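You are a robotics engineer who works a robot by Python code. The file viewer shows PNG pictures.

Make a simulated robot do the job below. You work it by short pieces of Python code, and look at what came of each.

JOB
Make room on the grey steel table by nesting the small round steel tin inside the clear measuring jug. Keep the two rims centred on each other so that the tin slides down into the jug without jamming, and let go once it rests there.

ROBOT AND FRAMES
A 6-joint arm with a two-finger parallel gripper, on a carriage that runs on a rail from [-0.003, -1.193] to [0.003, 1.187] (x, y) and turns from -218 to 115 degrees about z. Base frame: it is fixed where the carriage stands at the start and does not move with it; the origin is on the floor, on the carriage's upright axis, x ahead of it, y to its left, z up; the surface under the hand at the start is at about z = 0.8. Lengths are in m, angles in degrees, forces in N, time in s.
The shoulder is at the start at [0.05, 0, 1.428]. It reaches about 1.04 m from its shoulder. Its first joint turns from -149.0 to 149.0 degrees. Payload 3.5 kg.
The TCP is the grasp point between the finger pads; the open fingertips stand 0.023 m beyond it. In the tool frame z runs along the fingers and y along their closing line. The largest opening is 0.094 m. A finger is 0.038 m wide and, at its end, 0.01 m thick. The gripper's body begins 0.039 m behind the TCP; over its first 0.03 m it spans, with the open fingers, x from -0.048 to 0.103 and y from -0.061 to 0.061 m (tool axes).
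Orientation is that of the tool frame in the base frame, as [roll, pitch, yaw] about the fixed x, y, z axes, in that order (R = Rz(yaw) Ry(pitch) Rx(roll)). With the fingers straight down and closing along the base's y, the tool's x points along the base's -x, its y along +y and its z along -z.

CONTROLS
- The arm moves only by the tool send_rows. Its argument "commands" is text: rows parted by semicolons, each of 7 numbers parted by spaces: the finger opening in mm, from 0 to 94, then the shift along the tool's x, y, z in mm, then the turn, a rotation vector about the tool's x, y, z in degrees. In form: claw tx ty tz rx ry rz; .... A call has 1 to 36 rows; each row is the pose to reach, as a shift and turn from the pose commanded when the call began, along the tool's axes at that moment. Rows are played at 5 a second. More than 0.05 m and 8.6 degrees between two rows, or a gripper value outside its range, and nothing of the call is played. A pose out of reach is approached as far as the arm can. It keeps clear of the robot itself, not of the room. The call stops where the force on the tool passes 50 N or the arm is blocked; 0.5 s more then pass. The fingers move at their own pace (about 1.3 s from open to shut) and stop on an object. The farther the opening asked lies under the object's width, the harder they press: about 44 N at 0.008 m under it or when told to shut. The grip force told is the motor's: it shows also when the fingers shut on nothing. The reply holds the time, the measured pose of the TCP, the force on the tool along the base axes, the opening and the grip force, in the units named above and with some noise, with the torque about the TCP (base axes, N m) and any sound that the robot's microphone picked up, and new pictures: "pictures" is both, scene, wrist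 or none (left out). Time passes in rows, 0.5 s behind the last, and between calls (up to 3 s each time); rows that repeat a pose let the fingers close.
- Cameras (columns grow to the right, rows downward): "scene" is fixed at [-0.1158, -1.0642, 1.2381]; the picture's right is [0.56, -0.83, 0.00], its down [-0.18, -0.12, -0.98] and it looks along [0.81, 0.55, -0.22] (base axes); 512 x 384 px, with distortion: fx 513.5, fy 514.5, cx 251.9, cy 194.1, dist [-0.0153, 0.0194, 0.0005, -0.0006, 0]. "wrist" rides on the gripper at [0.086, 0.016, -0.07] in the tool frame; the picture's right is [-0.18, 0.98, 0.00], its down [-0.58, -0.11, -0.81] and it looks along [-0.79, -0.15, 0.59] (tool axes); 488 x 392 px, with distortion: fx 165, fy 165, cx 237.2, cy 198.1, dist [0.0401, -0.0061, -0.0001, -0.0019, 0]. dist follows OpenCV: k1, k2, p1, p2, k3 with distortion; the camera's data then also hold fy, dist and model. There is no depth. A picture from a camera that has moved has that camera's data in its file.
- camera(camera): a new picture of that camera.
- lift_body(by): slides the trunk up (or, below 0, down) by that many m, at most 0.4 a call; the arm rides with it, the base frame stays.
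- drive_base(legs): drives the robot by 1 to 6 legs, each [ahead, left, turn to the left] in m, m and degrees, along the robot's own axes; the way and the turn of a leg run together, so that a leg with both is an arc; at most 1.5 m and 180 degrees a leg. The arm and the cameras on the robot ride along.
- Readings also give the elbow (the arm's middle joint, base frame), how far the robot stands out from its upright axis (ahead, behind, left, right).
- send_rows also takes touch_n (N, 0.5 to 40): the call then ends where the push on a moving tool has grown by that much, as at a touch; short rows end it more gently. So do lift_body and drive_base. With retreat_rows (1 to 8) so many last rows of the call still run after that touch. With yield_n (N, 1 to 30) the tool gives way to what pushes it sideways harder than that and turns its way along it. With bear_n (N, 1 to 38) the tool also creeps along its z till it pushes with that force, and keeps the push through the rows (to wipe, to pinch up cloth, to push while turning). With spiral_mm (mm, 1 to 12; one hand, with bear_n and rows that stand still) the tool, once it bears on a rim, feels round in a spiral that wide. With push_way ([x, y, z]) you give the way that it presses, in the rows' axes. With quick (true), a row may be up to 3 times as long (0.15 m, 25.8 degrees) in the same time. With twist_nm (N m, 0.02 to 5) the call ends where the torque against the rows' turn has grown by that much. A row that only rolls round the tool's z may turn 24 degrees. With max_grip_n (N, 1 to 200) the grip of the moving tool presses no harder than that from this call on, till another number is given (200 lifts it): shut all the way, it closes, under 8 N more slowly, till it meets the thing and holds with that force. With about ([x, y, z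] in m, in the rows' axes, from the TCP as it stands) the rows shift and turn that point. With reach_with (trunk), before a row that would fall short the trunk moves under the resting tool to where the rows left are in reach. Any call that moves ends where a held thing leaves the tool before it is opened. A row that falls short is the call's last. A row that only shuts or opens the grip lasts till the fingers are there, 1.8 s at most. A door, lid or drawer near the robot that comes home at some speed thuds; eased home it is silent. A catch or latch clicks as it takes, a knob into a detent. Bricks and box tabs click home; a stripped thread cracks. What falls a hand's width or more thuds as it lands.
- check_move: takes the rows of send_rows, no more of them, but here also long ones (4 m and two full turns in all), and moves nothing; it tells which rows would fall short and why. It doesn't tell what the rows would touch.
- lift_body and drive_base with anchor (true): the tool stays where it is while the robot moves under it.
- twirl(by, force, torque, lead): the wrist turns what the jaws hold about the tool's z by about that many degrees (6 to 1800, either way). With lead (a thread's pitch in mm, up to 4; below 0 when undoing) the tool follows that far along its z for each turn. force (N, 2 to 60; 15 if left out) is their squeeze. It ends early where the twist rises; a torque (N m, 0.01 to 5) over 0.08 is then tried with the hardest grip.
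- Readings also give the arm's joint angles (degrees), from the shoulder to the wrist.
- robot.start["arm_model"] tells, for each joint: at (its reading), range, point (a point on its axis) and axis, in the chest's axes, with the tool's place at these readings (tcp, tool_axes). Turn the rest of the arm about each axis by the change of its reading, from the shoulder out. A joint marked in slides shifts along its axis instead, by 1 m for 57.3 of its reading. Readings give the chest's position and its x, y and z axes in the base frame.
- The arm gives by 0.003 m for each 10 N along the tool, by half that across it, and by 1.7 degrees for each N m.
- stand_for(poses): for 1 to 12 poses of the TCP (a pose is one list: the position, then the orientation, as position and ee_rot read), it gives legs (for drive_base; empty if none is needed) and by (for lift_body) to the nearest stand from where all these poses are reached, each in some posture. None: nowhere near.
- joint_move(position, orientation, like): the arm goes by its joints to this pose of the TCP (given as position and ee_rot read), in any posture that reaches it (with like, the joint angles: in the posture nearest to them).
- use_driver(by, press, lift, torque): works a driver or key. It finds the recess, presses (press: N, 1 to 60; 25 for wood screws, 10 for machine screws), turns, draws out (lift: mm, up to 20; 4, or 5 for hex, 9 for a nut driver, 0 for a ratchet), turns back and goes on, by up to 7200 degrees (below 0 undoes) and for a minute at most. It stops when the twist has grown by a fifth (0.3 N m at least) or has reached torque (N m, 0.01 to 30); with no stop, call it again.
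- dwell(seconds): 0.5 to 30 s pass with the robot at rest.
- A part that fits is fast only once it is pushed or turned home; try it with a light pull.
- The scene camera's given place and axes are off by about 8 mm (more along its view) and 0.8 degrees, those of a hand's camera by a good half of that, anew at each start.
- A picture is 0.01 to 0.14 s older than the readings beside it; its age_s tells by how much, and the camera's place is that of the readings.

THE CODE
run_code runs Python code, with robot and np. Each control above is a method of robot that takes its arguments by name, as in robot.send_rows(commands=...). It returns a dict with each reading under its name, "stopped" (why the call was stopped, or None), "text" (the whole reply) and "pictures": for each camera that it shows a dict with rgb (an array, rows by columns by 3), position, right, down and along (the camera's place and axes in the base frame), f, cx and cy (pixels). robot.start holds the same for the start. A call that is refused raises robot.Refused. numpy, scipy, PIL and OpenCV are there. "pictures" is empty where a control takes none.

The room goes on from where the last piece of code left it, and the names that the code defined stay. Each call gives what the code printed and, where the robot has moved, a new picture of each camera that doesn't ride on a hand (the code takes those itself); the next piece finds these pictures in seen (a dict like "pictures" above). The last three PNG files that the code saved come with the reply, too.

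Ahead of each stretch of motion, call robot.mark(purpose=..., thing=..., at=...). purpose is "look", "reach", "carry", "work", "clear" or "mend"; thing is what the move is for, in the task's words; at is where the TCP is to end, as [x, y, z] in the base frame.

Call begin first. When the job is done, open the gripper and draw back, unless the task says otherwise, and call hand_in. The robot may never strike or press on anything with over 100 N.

Request:
begin()

```text
The code runs in /workdir/runs/start0.
clock: 0.0
position: [0.5751, -0.1211, 1.2565]
ee_rot: [180.0, 0.1, -180.0]
ft_force: [-0.3, -0.5, -0.3]
torque: [0.0, 0.02, 0.02]
gripper_width: 0.0943
gripper_force: 0.1
joint angles: [12.9, 0.0, 4.0, 4.0, 0.0, -90.0, -12.9]
elbow: [0.4738, -0.0992, 1.4303]
trunk travel left (down, up): [-0.953, 0.017]
robot x, y, heading: [0.0011, 0.0025, 0.1]
stands out: [0.623, 0.219, 1.397, 1.404]
chest position: [0.0002, 0.0006, 1.4286]
chest axes: [[1.0, 0.0, 0.0], [0.0, 1.0, 0.0], [0.0, 0.0, 1.0]]
at 0 s; pictures: scene
```

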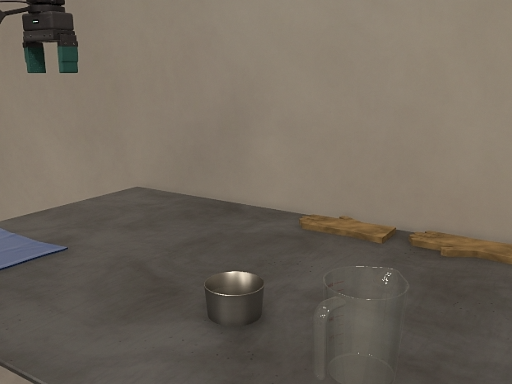

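```python
from PIL import Image
import cv2
print({k:v for k,v in robot.start.items() if k not in('pictures','text')})
for k,p in robot.start['pictures'].items(): print(k,{a:b for a,b in p.items() if a!='rgb'})
s=robot.camera(camera='scene'); w=robot.camera(camera='wrist')
print(s['text']); print(w['text'])
S=s['pictures']['scene']; W=w['pictures']['wrist']
print({a:b for a,b in W.items() if a!='rgb'})
Image.fromarray(S['rgb']).resize((1536,1152),Image.LANCZOS).save('s.png')
Image.fromarray(W['rgb']).resize((1464,1176),Image.LANCZOS).save('w.png')
```

```text
{'stopped': None, 'clock': 0.0, 'position': [0.5751, -0.1211, 1.2565], 'ee_rot': [180.0, 0.1, -180.0], 'ft_force': [-0.3, -0.5, -0.3], 'torque': [0.0, 0.02, 0.02], 'gripper_width': 0.0943, 'gripper_force': 0.1, 'joint angles': [12.9, 0.0, 4.0, 4.0, 0.0, -90.0, -12.9], 'elbow': [0.4738, -0.0992, 1.4303], 'trunk travel left (down, up)': [-0.953, 0.017], 'robot x, y, heading': [0.0011, 0.0025, 0.1], 'stands out': [0.623, 0.219, 1.397, 1.404], 'chest position': [0.0002, 0.0006, 1.4286], 'chest axes': [[1.0, 0.0, 0.0], [0.0, 1.0, 0.0], [0.0, 0.0, 1.0]], 'arm_model': {'at': [12.91, 0.0, 3.96, 3.96, 0.0, -90.0, -12.91], 'range': [[-147.0, 147.0], [0.0, 0.0], [0.0, 14.0], [0.0, 14.0], [-164.0, 164.0], [-115.0, 115.0], [-172.0, 172.0]], 'point': [[0.05, 0.0, -0.11], [0.05, 0.0, 0.0], [0.3903, -0.078, 0.0], [0.4772, -0.0979, 0.0], [0.4772, -0.0979, 0.0], [0.5747, -0.1203, 0.0], [0.5747, -0.1203, -0.065]], 'axis': [[0.0, 0.0, -1.0], [0.0, 0.0, 0.0], [0.9747, -0.2234, 0.0], [0.9747, -0.2234, 0.0], [0.9747, -0.2234, 0.0], [-0.2234, -0.9747, 0.0], [0.0, 0.0, -1.0]], 'slides': [False, False, True, True, False, False, False], 'tcp': [0.5747, -0.1203, -0.172], 'tool_axes': [[-1.0, 0.0, 0.0], [0.0, 1.0, 0.0], [0.0, 0.0, -1.0]]}}
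scene {'position': array([-0.1158, -1.0642,  1.2381]), 'right': array([ 0.5626, -0.8268,  0.    ]), 'down': array([-0.1817, -0.1237, -0.9755]), 'along': array([ 0.8065,  0.5488, -0.2198]), 'f': 513.5, 'cx': 251.9, 'cy': 194.1, 'fy': 514.5, 'dist': array([-0.0153,  0.0194,  0.0005, -0.0006,  0.    ]), 'model': 'radial', 'age_s': 0.035}
wrist {'position': array([ 0.4884, -0.1035,  1.3262]), 'right': array([1.850e-01, 9.827e-01, 4.000e-04]), 'down': array([ 0.5816, -0.1099,  0.806 ]), 'along': array([ 0.7922, -0.1489, -0.5918]), 'f': 165.0, 'cx': 237.2, 'cy': 198.1, 'fy': 165.0, 'dist': array([ 0.0401, -0.0061, -0.0001, -0.0019,  0.    ]), 'model': 'radial', 'age_s': 0.018}
taken
taken
{'position': array([ 0.4884, -0.1035,  1.3262]), 'right': array([1.850e-01, 9.827e-01, 4.000e-04]), 'down': array([ 0.5816, -0.1099,  0.806 ]), 'along': array([ 0.7922, -0.1489, -0.5918]), 'f': 165.0, 'cx': 237.2, 'cy': 198.1, 'fy': 165.0, 'dist': array([ 0.0401, -0.0061, -0.0001, -0.0019,  0.    ]), 'model': 'radial', 'age_s': 0.018}
at 0 s; pictures: s.png, w.png
```

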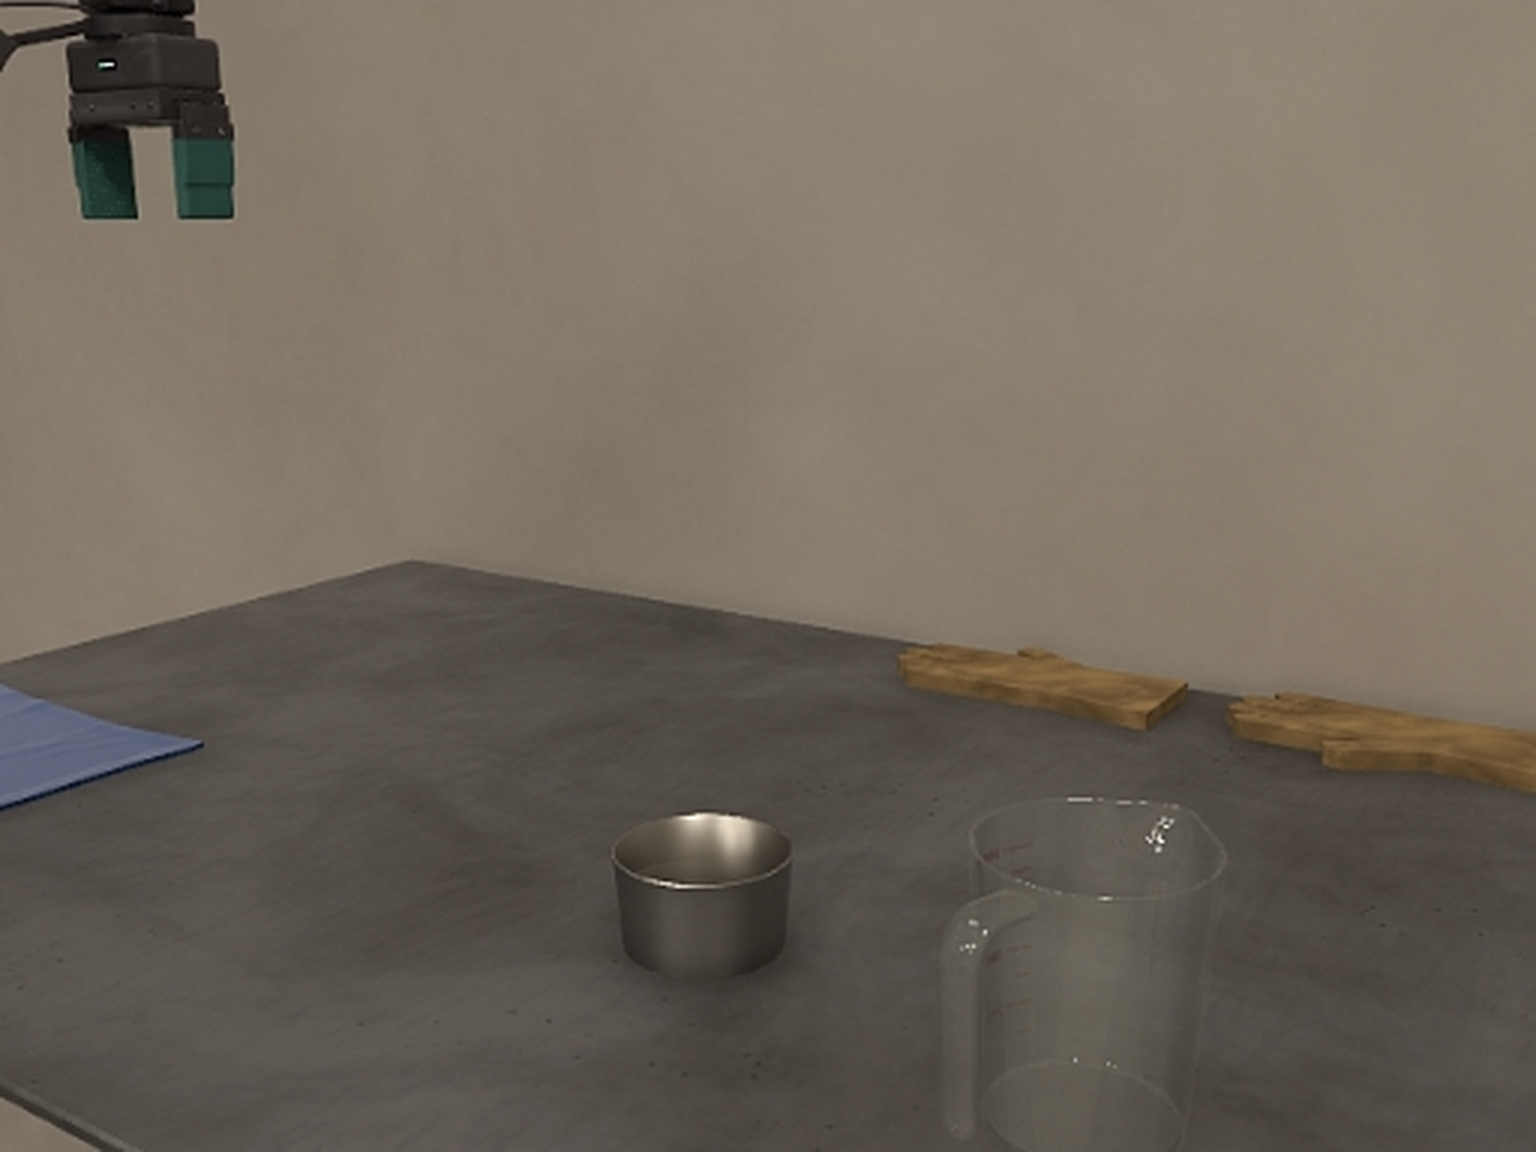

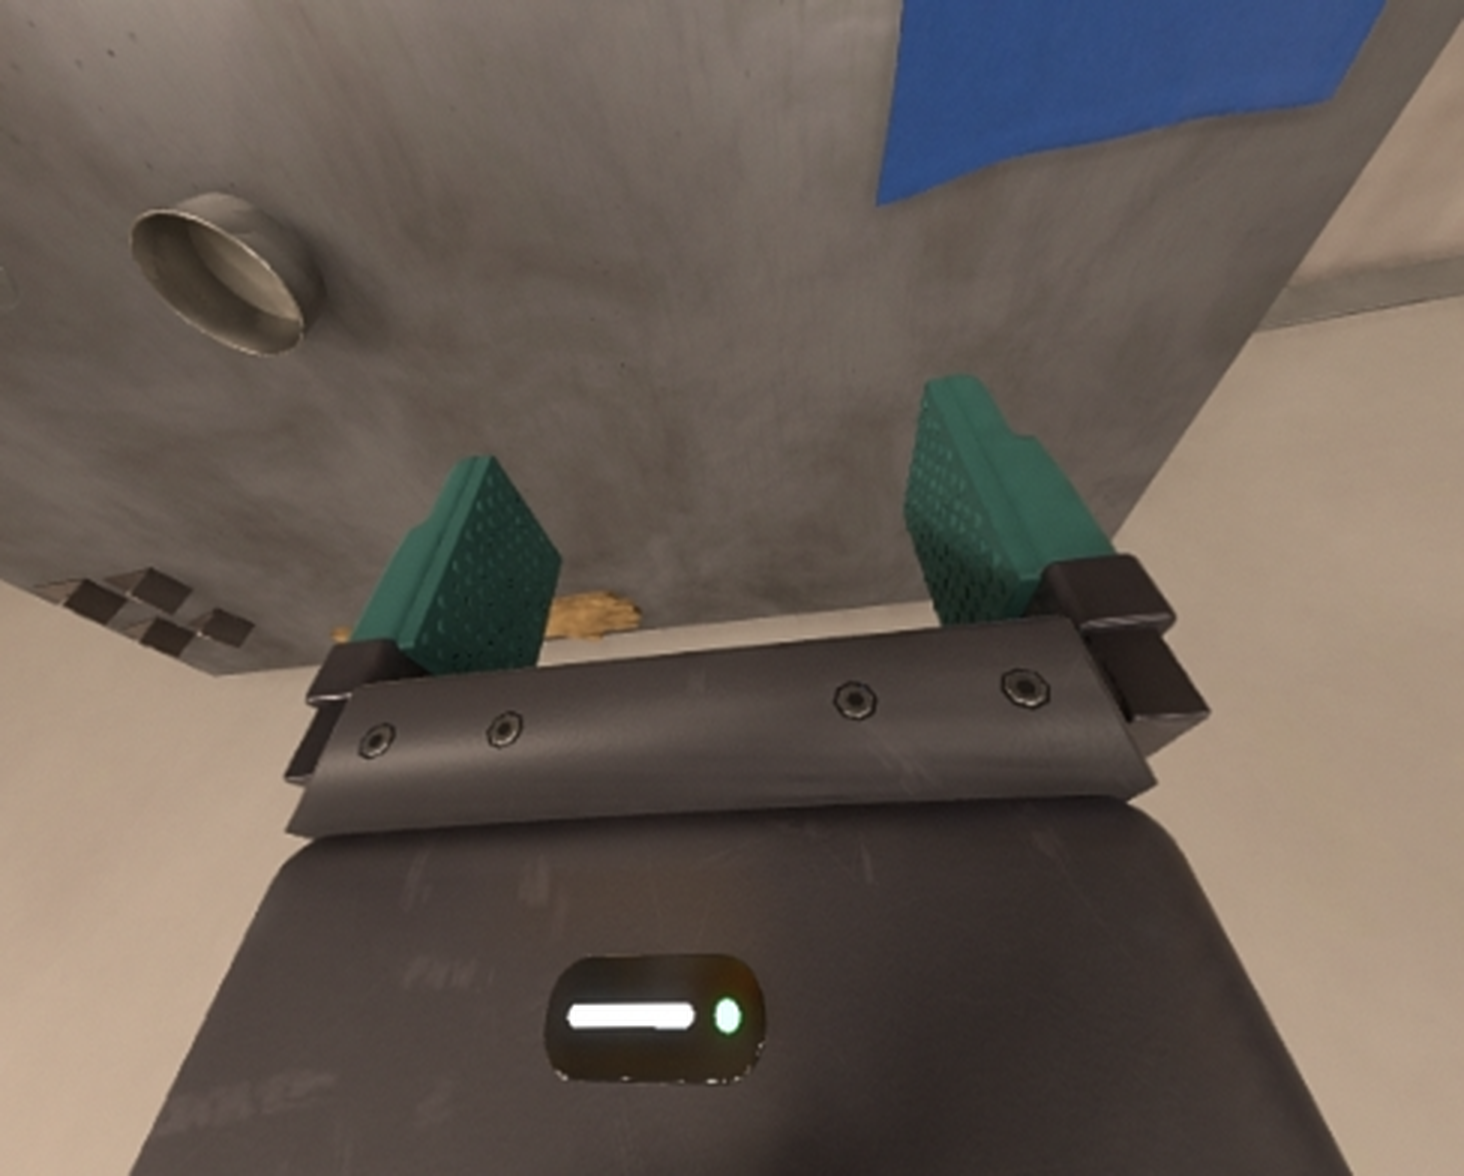

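```python
def avg(cam,n=8):
    ps=[robot.camera(camera=cam)['pictures'][cam] for _ in range(n)]
    P=dict(ps[-1]); P['img']=np.mean([p['rgb'].astype(float) for p in ps],0)
    for k in('position','right','down','along'): P[k]=np.mean([p[k] for p in ps],0)
    return P
def KD(P): return np.array([[P['f'],0,P['cx']],[0,P['fy'],P['cy']],[0,0,1.]]),np.array(P['dist'],float)
def Rc(P): return np.array([P['right'],P['down'],P['along']])
def ray(P,uv):
    K,D=KD(P); uv=np.array(uv,float).reshape(-1,1,2)
    n=cv2.undistortPointsIter(uv,K,D,None,None,(3,100,1e-9)).reshape(-1,2)
    d=np.c_[n,np.ones(len(n))]@Rc(P); return d/np.linalg.norm(d,axis=1)[:,None]
def proj(P,X):
    K,D=KD(P); X=np.array(X,float).reshape(-1,3)
    c=(X-P['position'])@Rc(P).T
    return cv2.projectPoints(c,np.zeros(3),np.zeros(3),K,D)[0].reshape(-1,2)
def onz(P,uv,z):
    d=ray(P,uv); t=(z-P['position'][2])/d[:,2]; return P['position']+d*t[:,None]
def crop(P,x0,y0,x1,y1,k,name,lo=None,hi=None,pts=None,grid=True):
    im=P['img'] if 'img' in P else P['rgb'].astype(float)
    c=im[y0:y1,x0:x1]
    if lo is not None: c=(c-lo)/(hi-lo)*255
    c=cv2.resize(np.clip(c,0,255).astype(np.uint8),None,fx=k,fy=k,interpolation=cv2.INTER_CUBIC)
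    c=np.ascontiguousarray(c)
    if grid:
        for x in range((x0//10+1)*10,x1,10):
            u=int((x-x0+.5)*k); cv2.line(c,(u,0),(u,8),(255,255,0),1); cv2.putText(c,str(x),(u-12,20),0,.4,(255,255,0))
        for y in range((y0//10+1)*10,y1,10):
            v=int((y-y0+.5)*k); cv2.line(c,(0,v),(8,v),(255,255,0),1); cv2.putText(c,str(y),(10,v+4),0,.4,(255,255,0))
    if pts is not None:
        for u,v in pts:
            if abs(u)<3000 and abs(v)<3000: cv2.circle(c,(int((u-x0+.5)*k),int((v-y0+.5)*k)),1,(255,0,0),-1)
    Image.fromarray(c).save(name)
S0=avg('scene',12); W0=avg('wrist',12)
crop(S0,195,260,275,335,14,'a.png')
crop(S0,300,255,420,384,9,'b.png',50,130)
crop(W0,0,50,120,130,11,'c.png')
print(onz(S0,[[204,284],[264,284],[234,270.5],[234,295.5]],0.86))
print(onz(S0,[[234,326],[207,314],[262,314]],0.8))
print(onz(S0,[[328,368],[394,374],[360,353]],0.8))
```

```text
[[ 0.58392129 -0.47875174  0.86      ]
 [ 0.64760419 -0.57237909  0.86      ]
 [ 0.67210278 -0.48435493  0.86      ]
 [ 0.57330533 -0.55662043  0.86      ]]
[[ 0.57423037 -0.55538493  0.8       ]
 [ 0.58455488 -0.48401911  0.8       ]
 [ 0.64359293 -0.57082679  0.8       ]]
[[ 0.54422029 -0.75819608  0.8       ]
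 [ 0.58550129 -0.8488488   0.8       ]
 [ 0.61418198 -0.78184841  0.8       ]]
at 0 s; pictures: a.png, b.png, c.png
```

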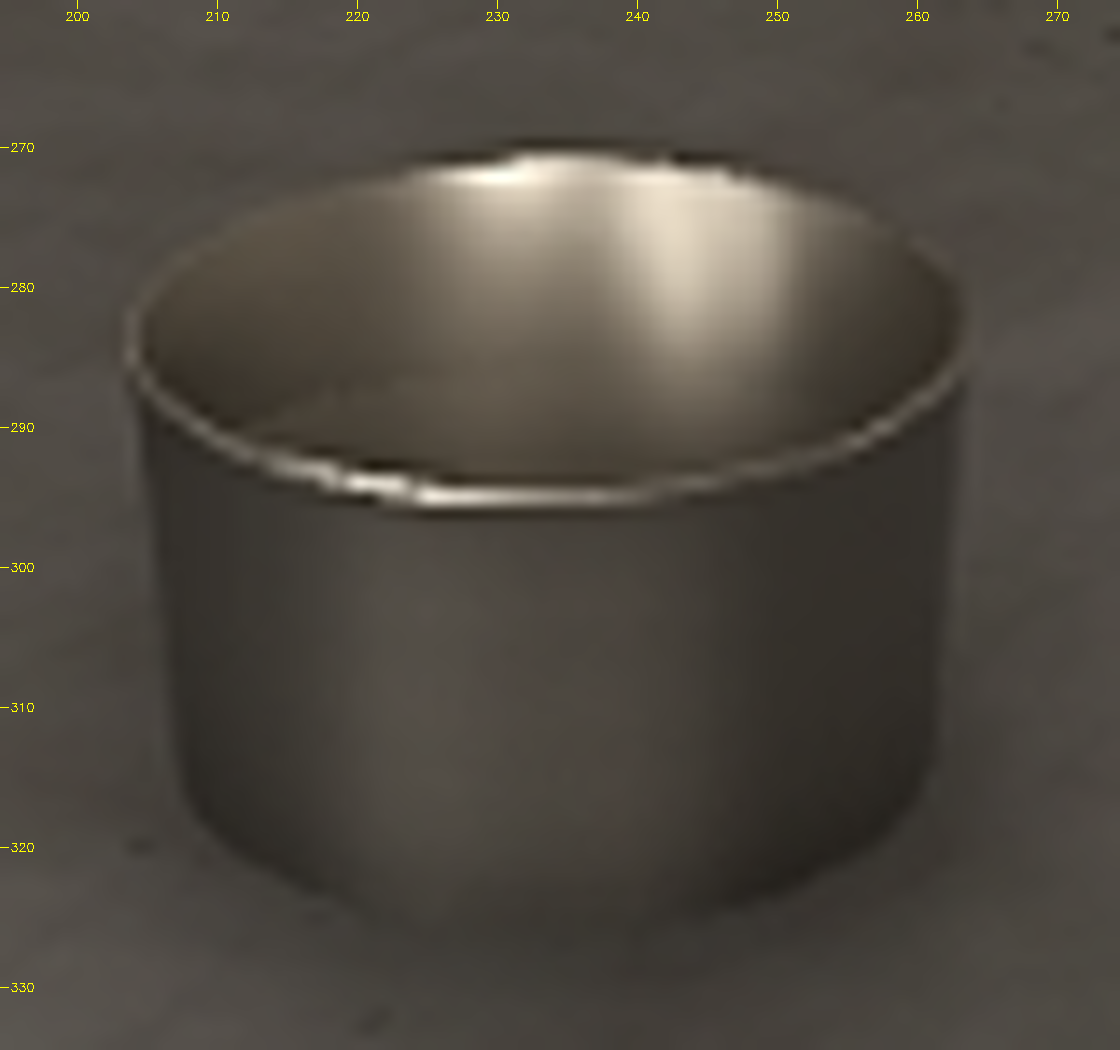

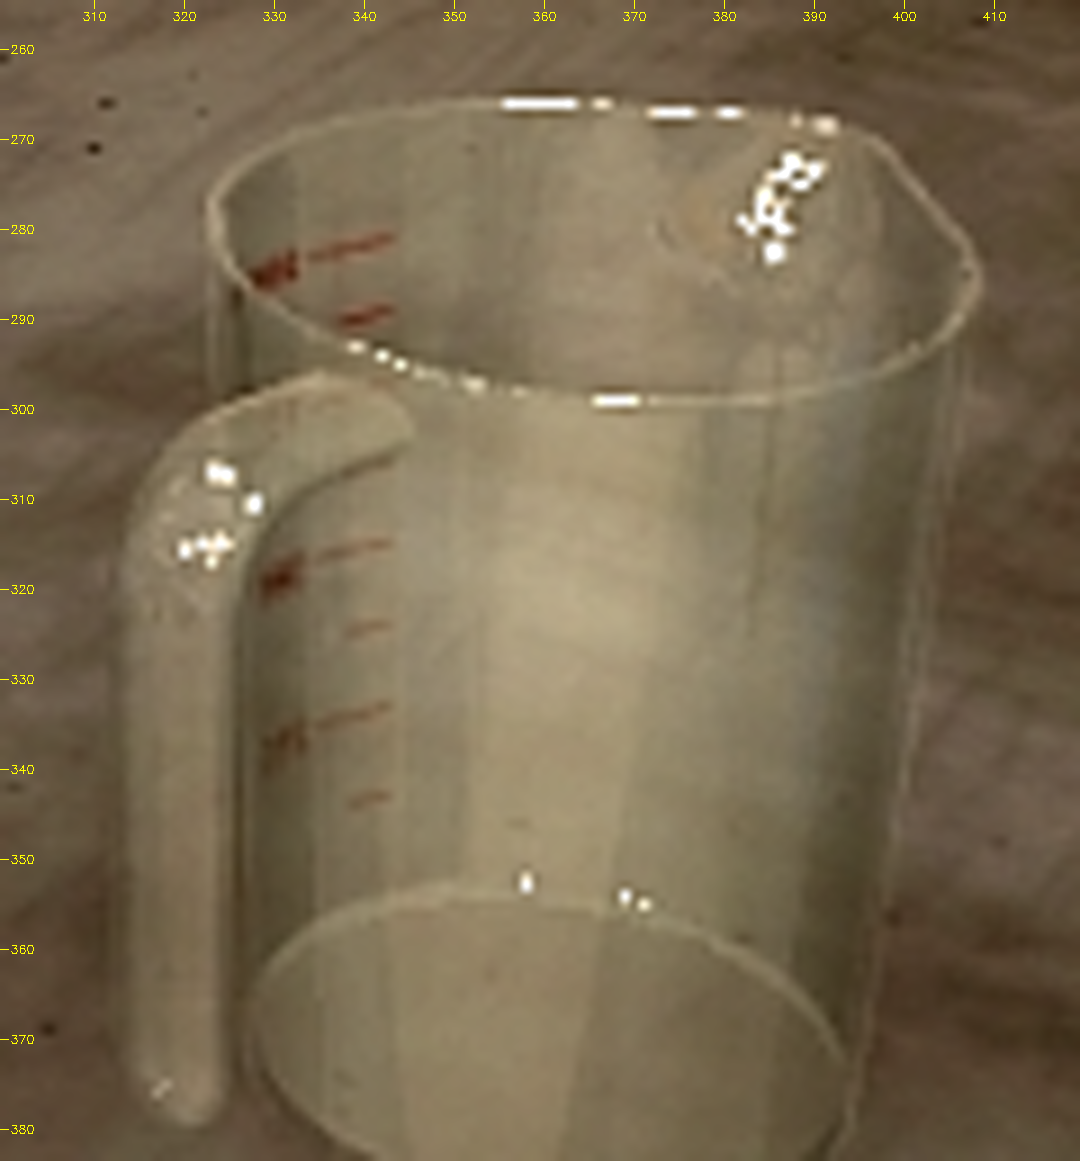

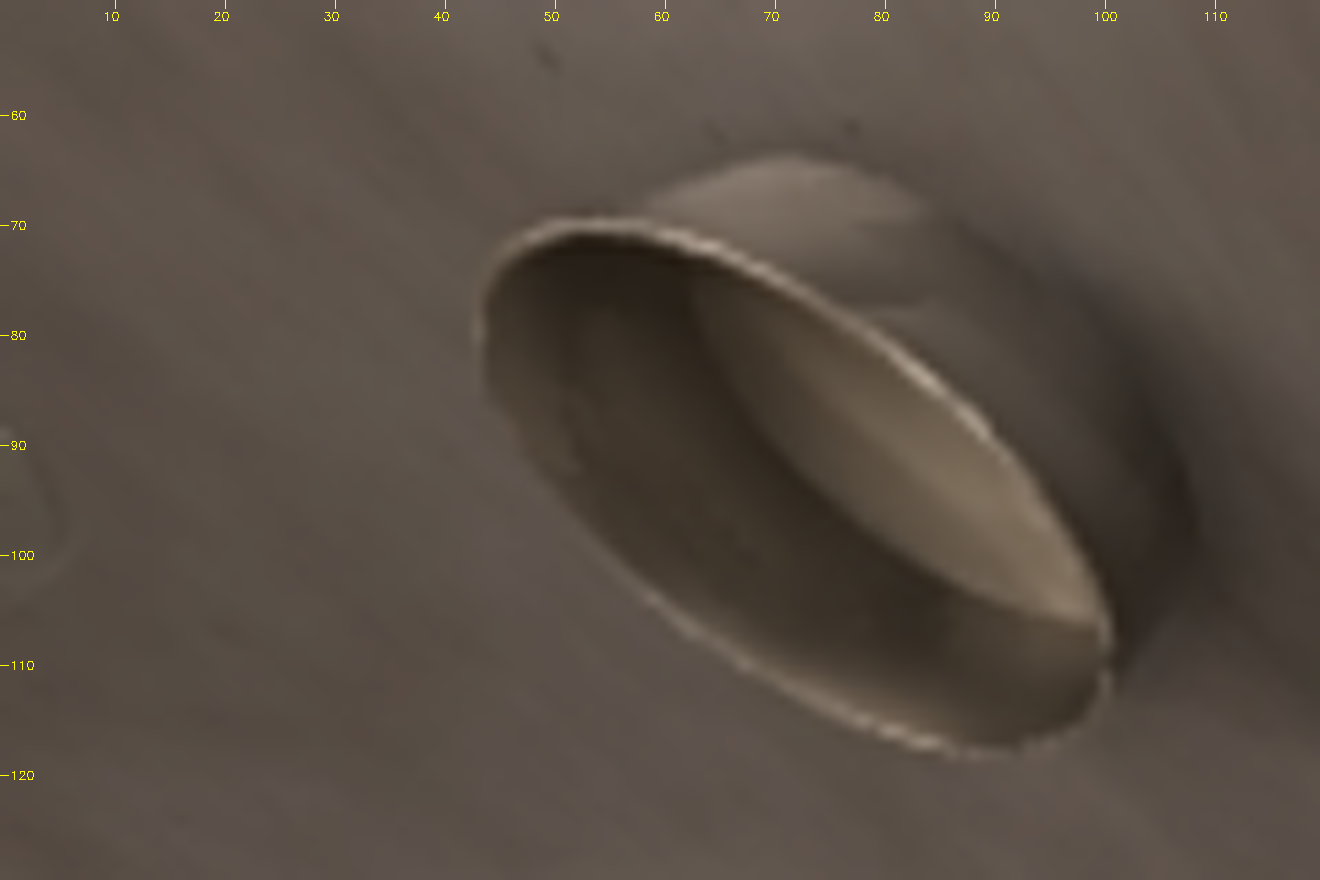

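```python
from scipy.optimize import least_squares
def px(pts,x0,y0,k): return np.array(pts,float)/k-.5+[x0,y0]
tinS=px([(131,340),(160,400),(220,443),(300,470),(380,485),(460,496),(540,498),(620,494),(700,485),(800,460),(880,430),(940,385),(965,325),(940,268),(880,222),(780,183),(570,158),(380,183),(260,217),(170,270)],195,260,14)
tinW=px([(480,320),(495,265),(540,232),(600,224),(700,245),(800,292),(900,357),(985,430),(1050,515),(1090,590),(1107,660),(1090,715),(1040,745),(980,752),(920,741),(860,720),(780,685),(690,630),(610,560),(540,480)],0,50,11)
def cres(P,uv,c,r):
    X=onz(P,uv,c[2]); 
    a=np.arctan2(X[:,1]-c[1],X[:,0]-c[0])
    th=np.linspace(0,2*np.pi,1500); q=proj(P,np.c_[c[0]+r*np.cos(th),c[1]+r*np.sin(th),np.full(len(th),c[2])])
    d=np.linalg.norm(uv[:,None]-q[None],axis=2); i=d.argmin(1); i=np.clip(i,0,len(th)-2)
    t=q[i+1]-q[i]; t/=np.linalg.norm(t,axis=1)[:,None]; e=uv-q[i]
    return t[:,0]*e[:,1]-t[:,1]*e[:,0]
f=least_squares(lambda p:np.r_[cres(S0,tinS,p[:3],p[3]),cres(W0,tinW,p[:3],p[3])],[.6,-.52,.86,.055],x_scale=.001,diff_step=1e-4)
print(f.x,np.round(f.fun,1))
for z in (.85,.86,.87,.88):
  for P,u in((S0,tinS),(W0,tinW)):
    g=least_squares(lambda p:cres(P,u,[p[0],p[1],z],p[2]),[.6,-.52,.055],x_scale=.001,diff_step=1e-4); print(z,g.x.round(4),g.fun.std().round(2))
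jugS=px([(213,215),(230,265),(290,315),(355,347),(420,372),(475,385),(615,401),(720,402),(820,388),(910,352),(960,315),(240,168),(310,133),(400,113),(520,103)],300,255,9)
jugB=px([(255,1020),(270,965),(330,920),(420,897),(530,893),(640,912),(740,955),(810,1010),(848,1080),(835,1140),(290,1100),(350,1150)],300,255,9)
for z in (.93,.94,.95,.96,.97,.98):
    g=least_squares(lambda p:cres(S0,jugS,[p[0],p[1],z],p[2]),[.56,-.8,.06],x_scale=.001,diff_step=1e-4); print('rim',z,g.x.round(4),g.fun.std().round(2))
for z in (.795,.8,.805,.81):
    g=least_squares(lambda p:cres(S0,jugB,[p[0],p[1],z],p[2]),[.56,-.8,.05],x_scale=.001,diff_step=1e-4); print('bot',z,g.x.round(4),g.fun.std().round(2))
```

```text
[ 0.60445697 -0.5361402   0.8694617   0.05377934] [ 2.   1.8  1.6  1.2  0.9  0.9  0.7  0.6  0.6  0.3  0.3 -0.1 -0.6 -0.3
  0.2  0.7  1.   0.6  0.8  1.2 -0.8 -1.2 -1.2 -1.  -0.9 -1.  -0.9 -0.7
 -1.1 -1.1 -0.8 -0.3 -0.   0.3  0.3  0.2  0.5  0.7  0.5  0.4]
0.85 [ 0.6408 -0.5066  0.0587] 0.27
0.85 [ 0.6106 -0.5566  0.0551] 0.19
0.86 [ 0.6213 -0.521   0.0572] 0.27
0.86 [ 0.608  -0.5471  0.054 ] 0.19
0.87 [ 0.6018 -0.5354  0.0557] 0.27
0.87 [ 0.6054 -0.5375  0.0528] 0.19
0.88 [ 0.5823 -0.5497  0.0541] 0.27
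0.88 [ 0.6029 -0.528   0.0517] 0.19
rim 0.93 [ 0.6027 -0.7875  0.0646] 0.4
rim 0.94 [ 0.5794 -0.7965  0.0625] 0.4
rim 0.95 [ 0.5561 -0.8054  0.0604] 0.4
rim 0.96 [ 0.5328 -0.8144  0.0583] 0.4
rim 0.97 [ 0.5094 -0.8234  0.0562] 0.4
rim 0.98 [ 0.4861 -0.8324  0.0541] 0.4
bot 0.795 [ 0.5734 -0.7995  0.0505] 0.27
bot 0.8 [ 0.5656 -0.8025  0.0499] 0.27
bot 0.805 [ 0.5578 -0.8055  0.0494] 0.27
bot 0.81 [ 0.55   -0.8085  0.0488] 0.27
at 0 s; pictures: none, as the robot has not moved
```

```python
print(robot.check_move(commands="94 0 0 30 0 0 0; 94 0 0 100 0 0 0; 94 0 0 400 0 0 0")['text'])
print(robot.check_move(commands="94 -30 -415 200 0 0 0; 94 -30 -415 390 0 0 0; 94 25 -690 200 0 0 0")['text'])
r=robot.stand_for(poses=[[.605,-.535,.87,180,0,180],[.55,-.81,1.05,180,0,180],[.55,-.81,.91,180,0,180]]);print(r['text'] if r else r)
crop(S0,0,0,100,85,12,'a.png',0,170)
crop(W0,80,110,420,300,4,'b.png')
```

```text
would fall short: row 1, 2, 3 (row 1: the arm can't take that pose from this posture; short by 0.03 m and 0.0 degrees; the last pose is in reach with the trunk moved by -0.4 m; with reach_with the robot looks for a place from which the rows are in reach)
would fall short: row 1, 2, 3 (row 1: the arm can't take that pose from this posture; short by 0.459 m and 0.0 degrees; no clear posture reaches the last pose from here; with reach_with the robot looks for a place from which the rows are in reach)
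legs: None
by: None
at 0 s; pictures: scene, a.png, b.png
```

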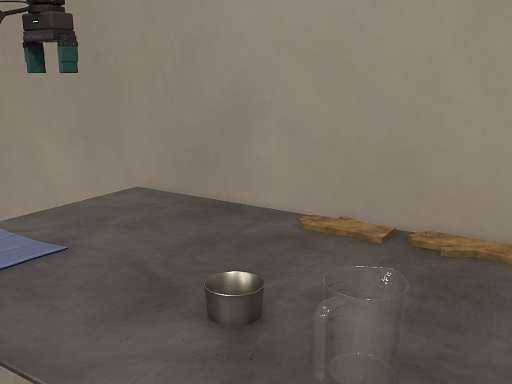

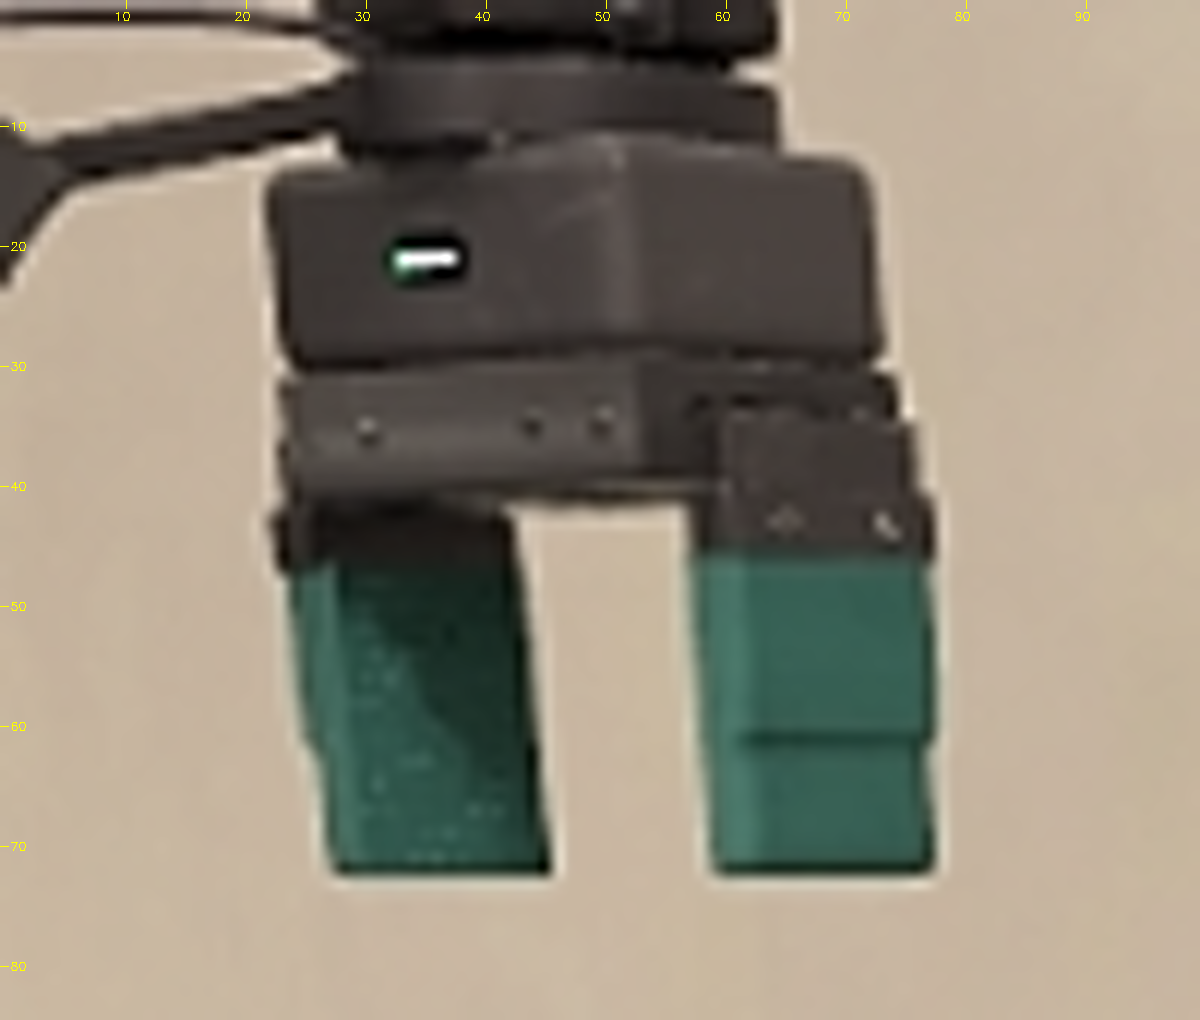

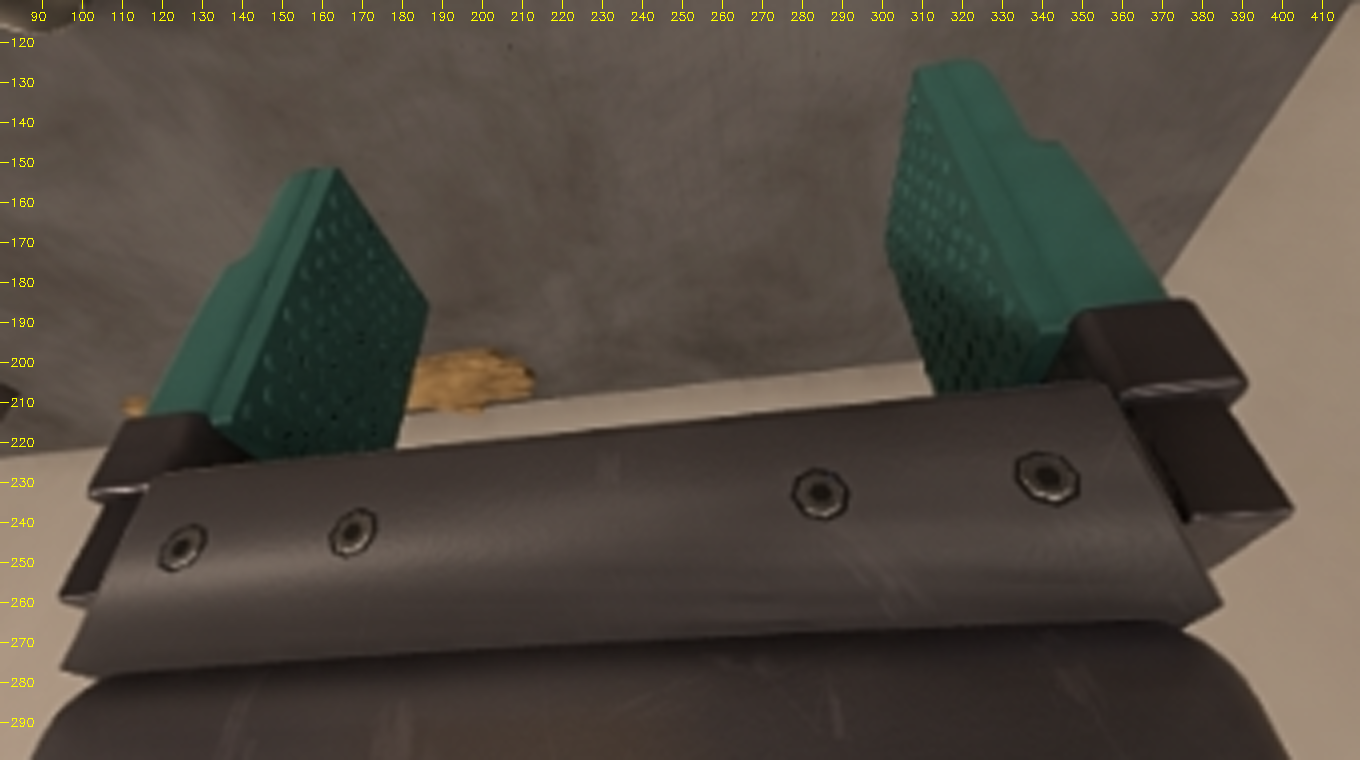

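```python
robot.mark(purpose='reach',thing='small round steel tin',at=[0.575,-0.536,1.2565])
r=robot.drive_base(legs=[[0,-0.415,0]]);print(r['text'])
W1=avg('wrist',12); S1=avg('scene',12)
print({a:b for a,b in W1.items() if a not in('rgb','img')})
crop(W1,0,0,488,392,3,'a.png',grid=False)
crop(W1,20,0,300,140,5,'b.png',40,170)
```

```text
clock: 2.7
position: [0.574, -0.5367, 1.2547]
ee_rot: [179.9, 0.0, -179.7]
ft_force: [-0.9, 0.5, -0.5]
torque: [-0.04, 0.04, 0.02]
gripper_width: 0.0943
gripper_force: 0.0
joint angles: [12.9, 0.0, 4.0, 4.0, 0.0, -90.0, -12.9]
elbow: [0.4769, -0.515, 1.4288]
trunk travel left (down, up): [-0.953, 0.017]
robot x, y, heading: [-0.0011, -0.4214, 0.3]
stands out: [0.623, 0.218, 1.818, 0.984]
chest position: [-0.0012, -0.4204, 1.4276]
chest axes: [[1.0, 0.0048, 0.0], [-0.0048, 1.0, -0.0005], [0.0, 0.0005, 1.0]]
{'position': array([ 0.488 , -0.522 ,  1.3256]), 'right': array([ 1.803e-01,  9.836e-01, -1.000e-04]), 'down': array([ 0.5808, -0.1064,  0.807 ]), 'along': array([ 0.7938, -0.1456, -0.5906]), 'f': 165.0, 'cx': 237.2, 'cy': 198.1, 'fy': 165.0, 'dist': array([ 0.0401, -0.0061, -0.0001, -0.0019,  0.    ]), 'model': 'radial', 'age_s': 0.039}
at 3 s; pictures: scene, a.png, b.png
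```

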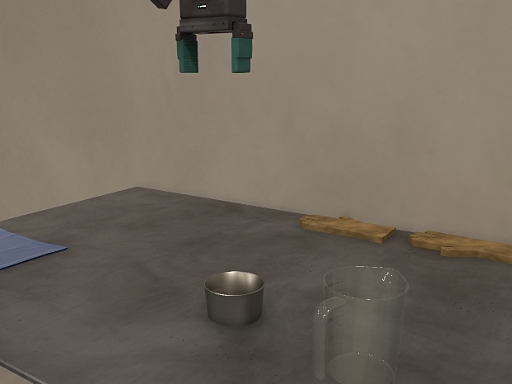

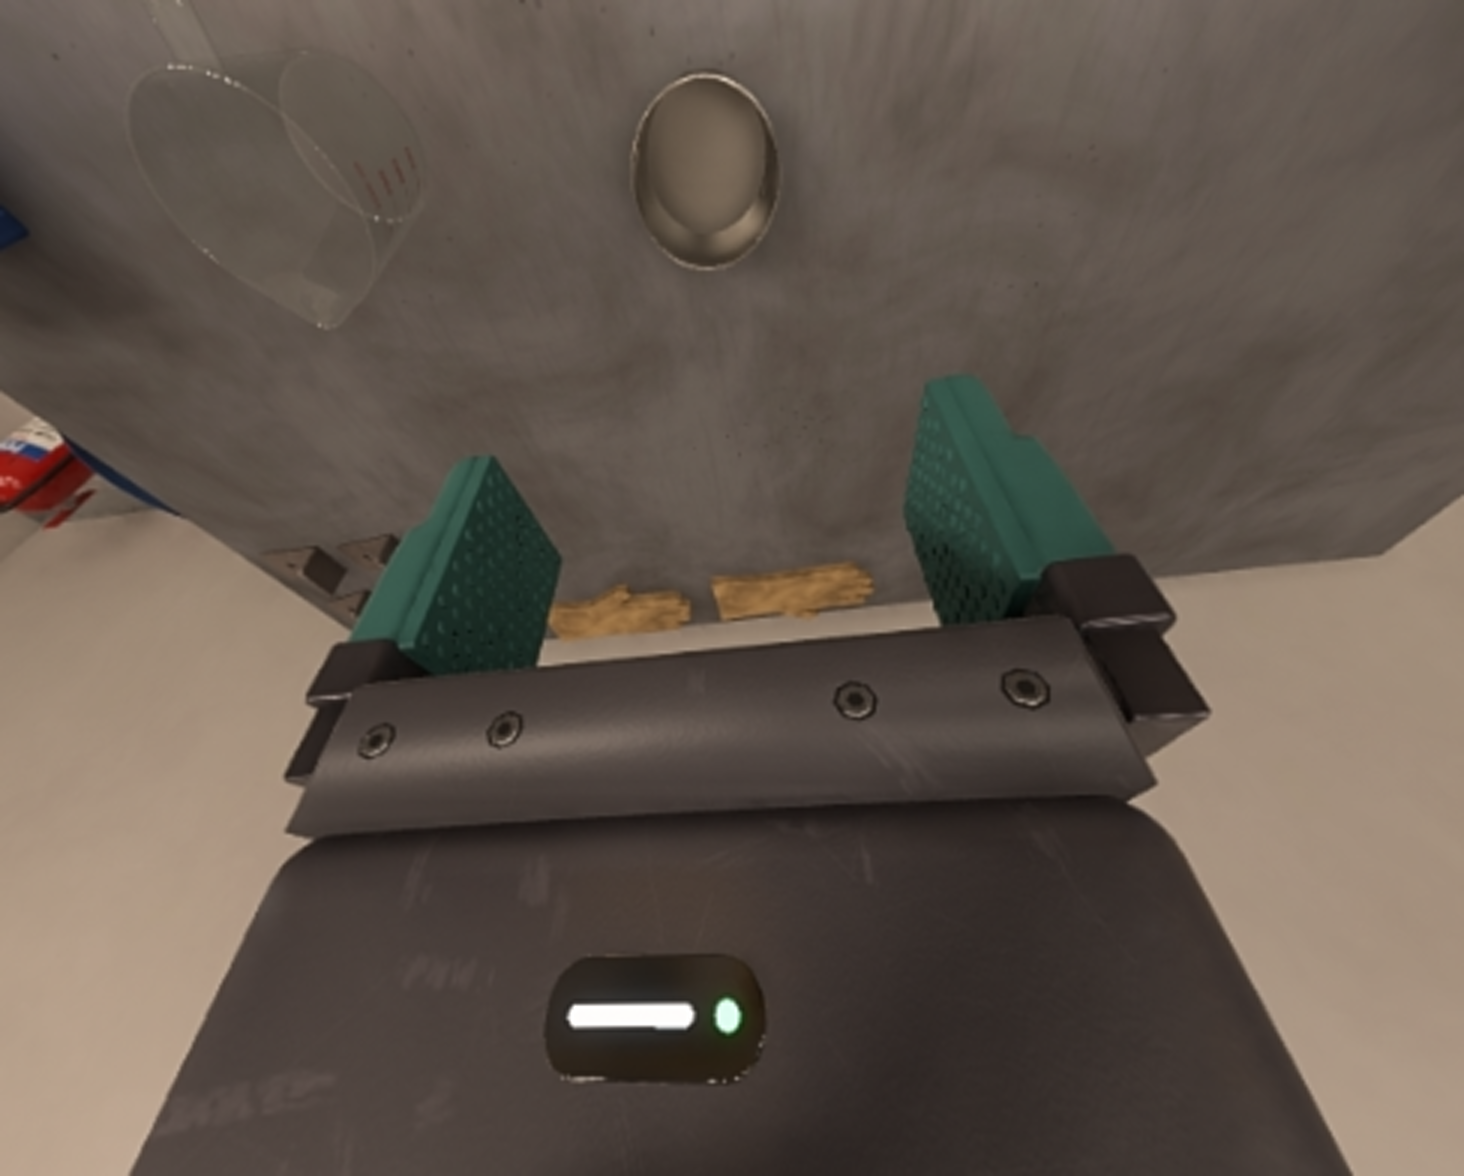

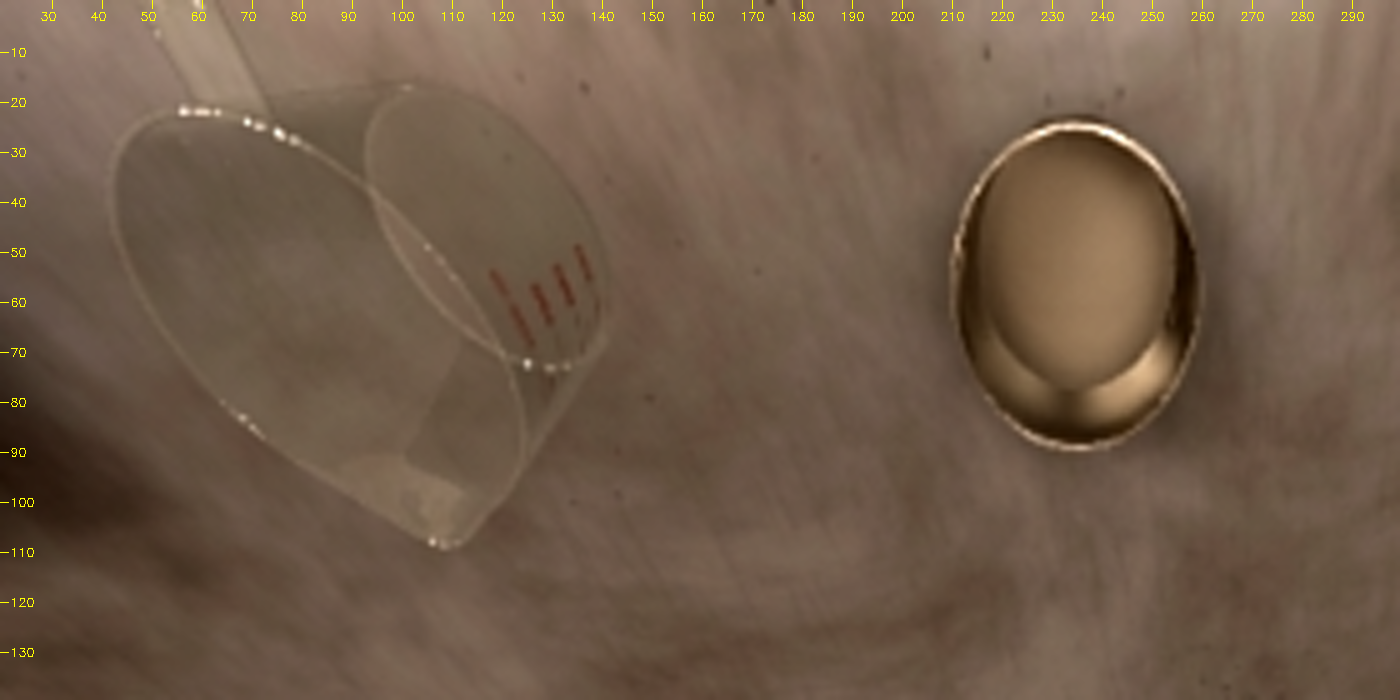

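```python
from scipy.spatial.transform import Rotation as Rot
from scipy.ndimage import map_coordinates
tinW1=px([(1075,126),(1020,143),(980,190),(958,245),(955,300),(970,365),(1005,420),(1045,443),(1080,448),(1130,432),(1172,385),(1195,325),(1198,270),(1183,210),(1150,158),(1115,134)],20,0,5)
jugW1=px([(200,111),(150,122),(118,160),(112,210),(128,275),(165,338),(205,383),(245,420),(250,122),(295,140),(340,168),(372,192),(428,247),(470,300),(503,352),(520,400)],20,0,5)
jugBW1=px([(408,88),(378,108),(366,150),(374,200),(400,258),(440,308),(480,340),(528,364),(560,367),(590,345),(603,300),(598,240),(565,180),(510,122),(460,93)],20,0,5)
def corr(P,d):
    Q=dict(P); R=Rc(P); U,_,Vt=np.linalg.svd(R); R=U@Vt
    Q['position']=P['position']+R.T@d[:3]
    R2=Rot.from_rotvec(d[3:6]).as_matrix()@R
    Q['right'],Q['down'],Q['along']=R2
    return Q
def circ(c,r,n=90,a0=0,a1=2*np.pi):
    th=np.linspace(a0,a1,n); return np.c_[c[0]+r*np.cos(th),c[1]+r*np.sin(th),np.full(n,c[2])]
def res(p):
    ds,dw=p[:6],p[6:12]; t=p[12:16]; j=p[16:20]; zb,rb=p[20:22]
    s=corr(S0,ds); w0=corr(W0,dw); w1=corr(W1,dw)
    o=[cres(s,tinS,t[:3],t[3]),cres(w0,tinW,t[:3],t[3]),cres(w1,tinW1,t[:3],t[3]),cres(s,jugS,j[:3],j[3]),cres(w1,jugW1,j[:3],j[3]),cres(s,jugB,[j[0],j[1],zb],rb),cres(w1,jugBW1,[j[0],j[1],zb],rb)]
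    return np.r_[np.concatenate(o)/.5,ds[:3]/.007,ds[3:]/.01,dw[:3]/.003,dw[3:]/.006]
f=least_squares(res,np.r_[np.zeros(12),.605,-.535,.87,.054,.55,-.8,.95,.06,.805,.05],x_scale=.001)
print(f.x.round(4),f.fun.std()); print(np.sqrt(np.diag(np.linalg.inv(f.jac.T@f.jac))).round(4))
crop(S1,140,0,270,85,10,'a.png',0,170)
```

```text
[ 1.800e-03  5.300e-03  1.130e-02  1.200e-02 -1.100e-02 -7.500e-03
 -1.000e-03  2.000e-04 -2.100e-03 -5.700e-03 -3.400e-03 -3.800e-03
  6.049e-01 -5.470e-01  8.560e-01  5.430e-02  5.496e-01 -8.164e-01
  9.401e-01  5.890e-02  7.978e-01  4.790e-02] 0.617912708831467
[0.0039 0.0036 0.0039 0.0033 0.0036 0.0026 0.0028 0.0028 0.0028 0.0029
 0.0023 0.0021 0.0031 0.0031 0.0032 0.0002 0.0031 0.003  0.0031 0.0003
 0.0035 0.0003]
at 3 s; pictures: a.png
```

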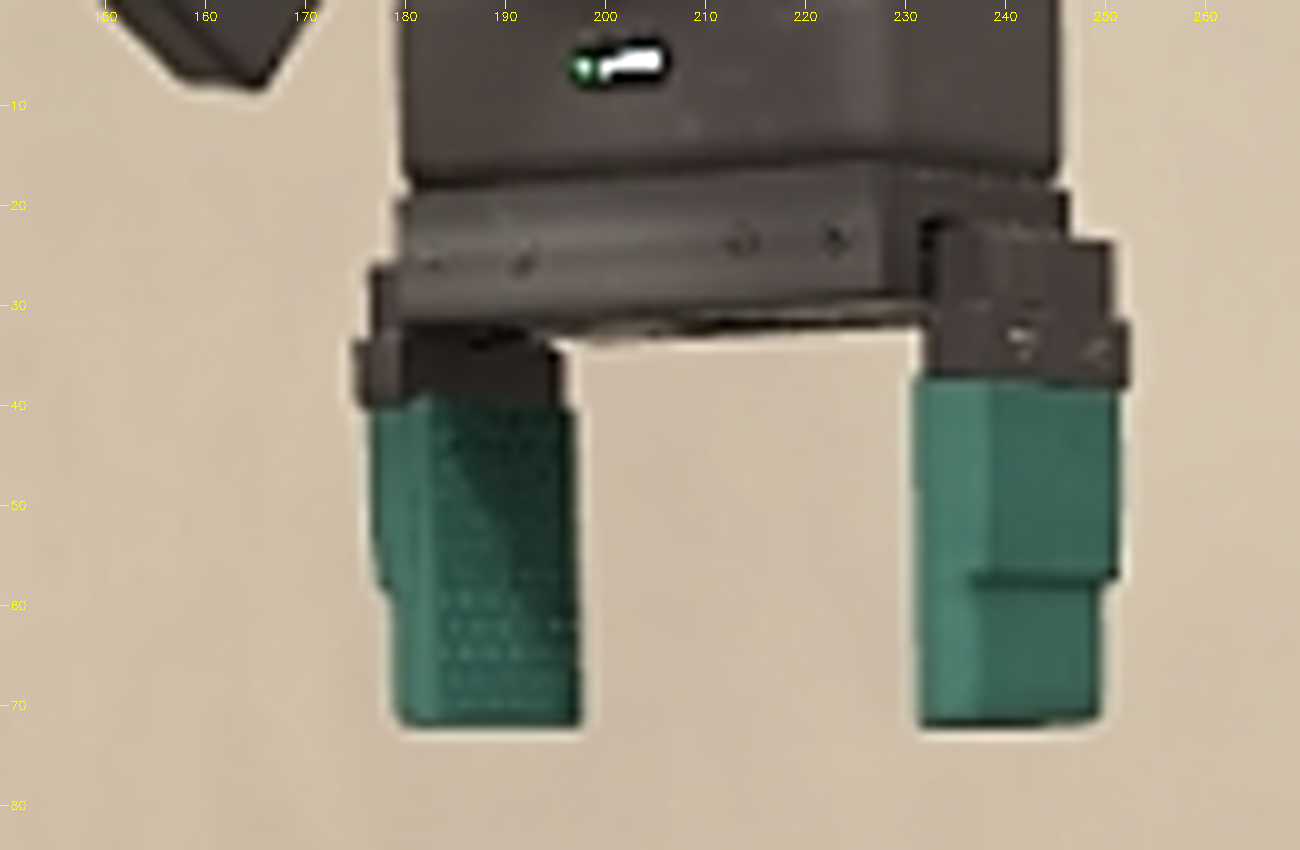

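```python
p=f.x; s=corr(S0,p[:6]); t=p[12:16]; j=p[16:20]
img=(S0['img']+S1['img'])/2
def unwrap(P,img,c,z0,z1,rmax=0.07,k=8000):
    v=np.array(c[:2])-P['position'][:2]; D=np.linalg.norm(v); v/=D; n=np.array([v[1],-v[0]])
    rs=np.arange(-rmax,rmax,1/k); zs=np.arange(z1,z0,-1/k)
    Rr,Z=np.meshgrid(rs,zs)
    sa=Rr/D
    XY=np.array(c[:2])+ (Rr*np.sqrt(1-sa**2))[...,None]*n-(Rr*sa)[...,None]*v
    uv=proj(P,np.c_[XY.reshape(-1,2),Z.ravel()]).astype(np.float32).reshape(Z.shape+(2,))
    return cv2.remap(img.astype(np.float32),uv[...,0],uv[...,1],cv2.INTER_CUBIC),rs,zs
def showun(o,rs,zs,name,lo,hi):
    c=np.ascontiguousarray(np.clip((o-lo)/(hi-lo)*255,0,255).astype(np.uint8))
    for zz in np.arange(np.ceil(zs[-1]*100),zs[0]*100)/100:
        v=np.abs(zs-zz).argmin(); cv2.putText(c,'%.2f'%zz,(c.shape[1]//2,v+4),0,.4,(255,255,0))
        for rr in(-.06,-.055,-.05,-.045,.045,.05,.055,.06):
            u=np.abs(rs-rr).argmin(); cv2.circle(c,(int(u),int(v)),1,(255,0,0),-1)
    Image.fromarray(c).save(name)
o,rs,zs=unwrap(s,img,t,.78,.875);showun(o,rs,zs,'a.png',35,110)
for zz in (.80,.81,.82,.83,.84,.845,.85,.856):
    g=o[np.abs(zs-zz)<.002].mean((0,2)); d=np.gradient(g)
    L=(rs<-.045)&(rs>-.06);Rr=(rs>.045)&(rs<.06)
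    print(zz,rs[L][d[L].argmin()].round(4),rs[Rr][d[Rr].argmax()].round(4))
o,rs,zs=unwrap(s,img,j,.785,.955,k=7000);showun(o,rs,zs,'b.png',65,105)
```

```text
0.8 -0.0505 0.0509
0.81 -0.0516 0.051
0.82 -0.0517 0.0518
0.83 -0.0525 0.0533
0.84 -0.0539 0.0538
0.845 -0.054 0.0544
0.85 -0.0512 0.0511
0.856 -0.0532 0.0536
at 3 s; pictures: a.png, b.png
```

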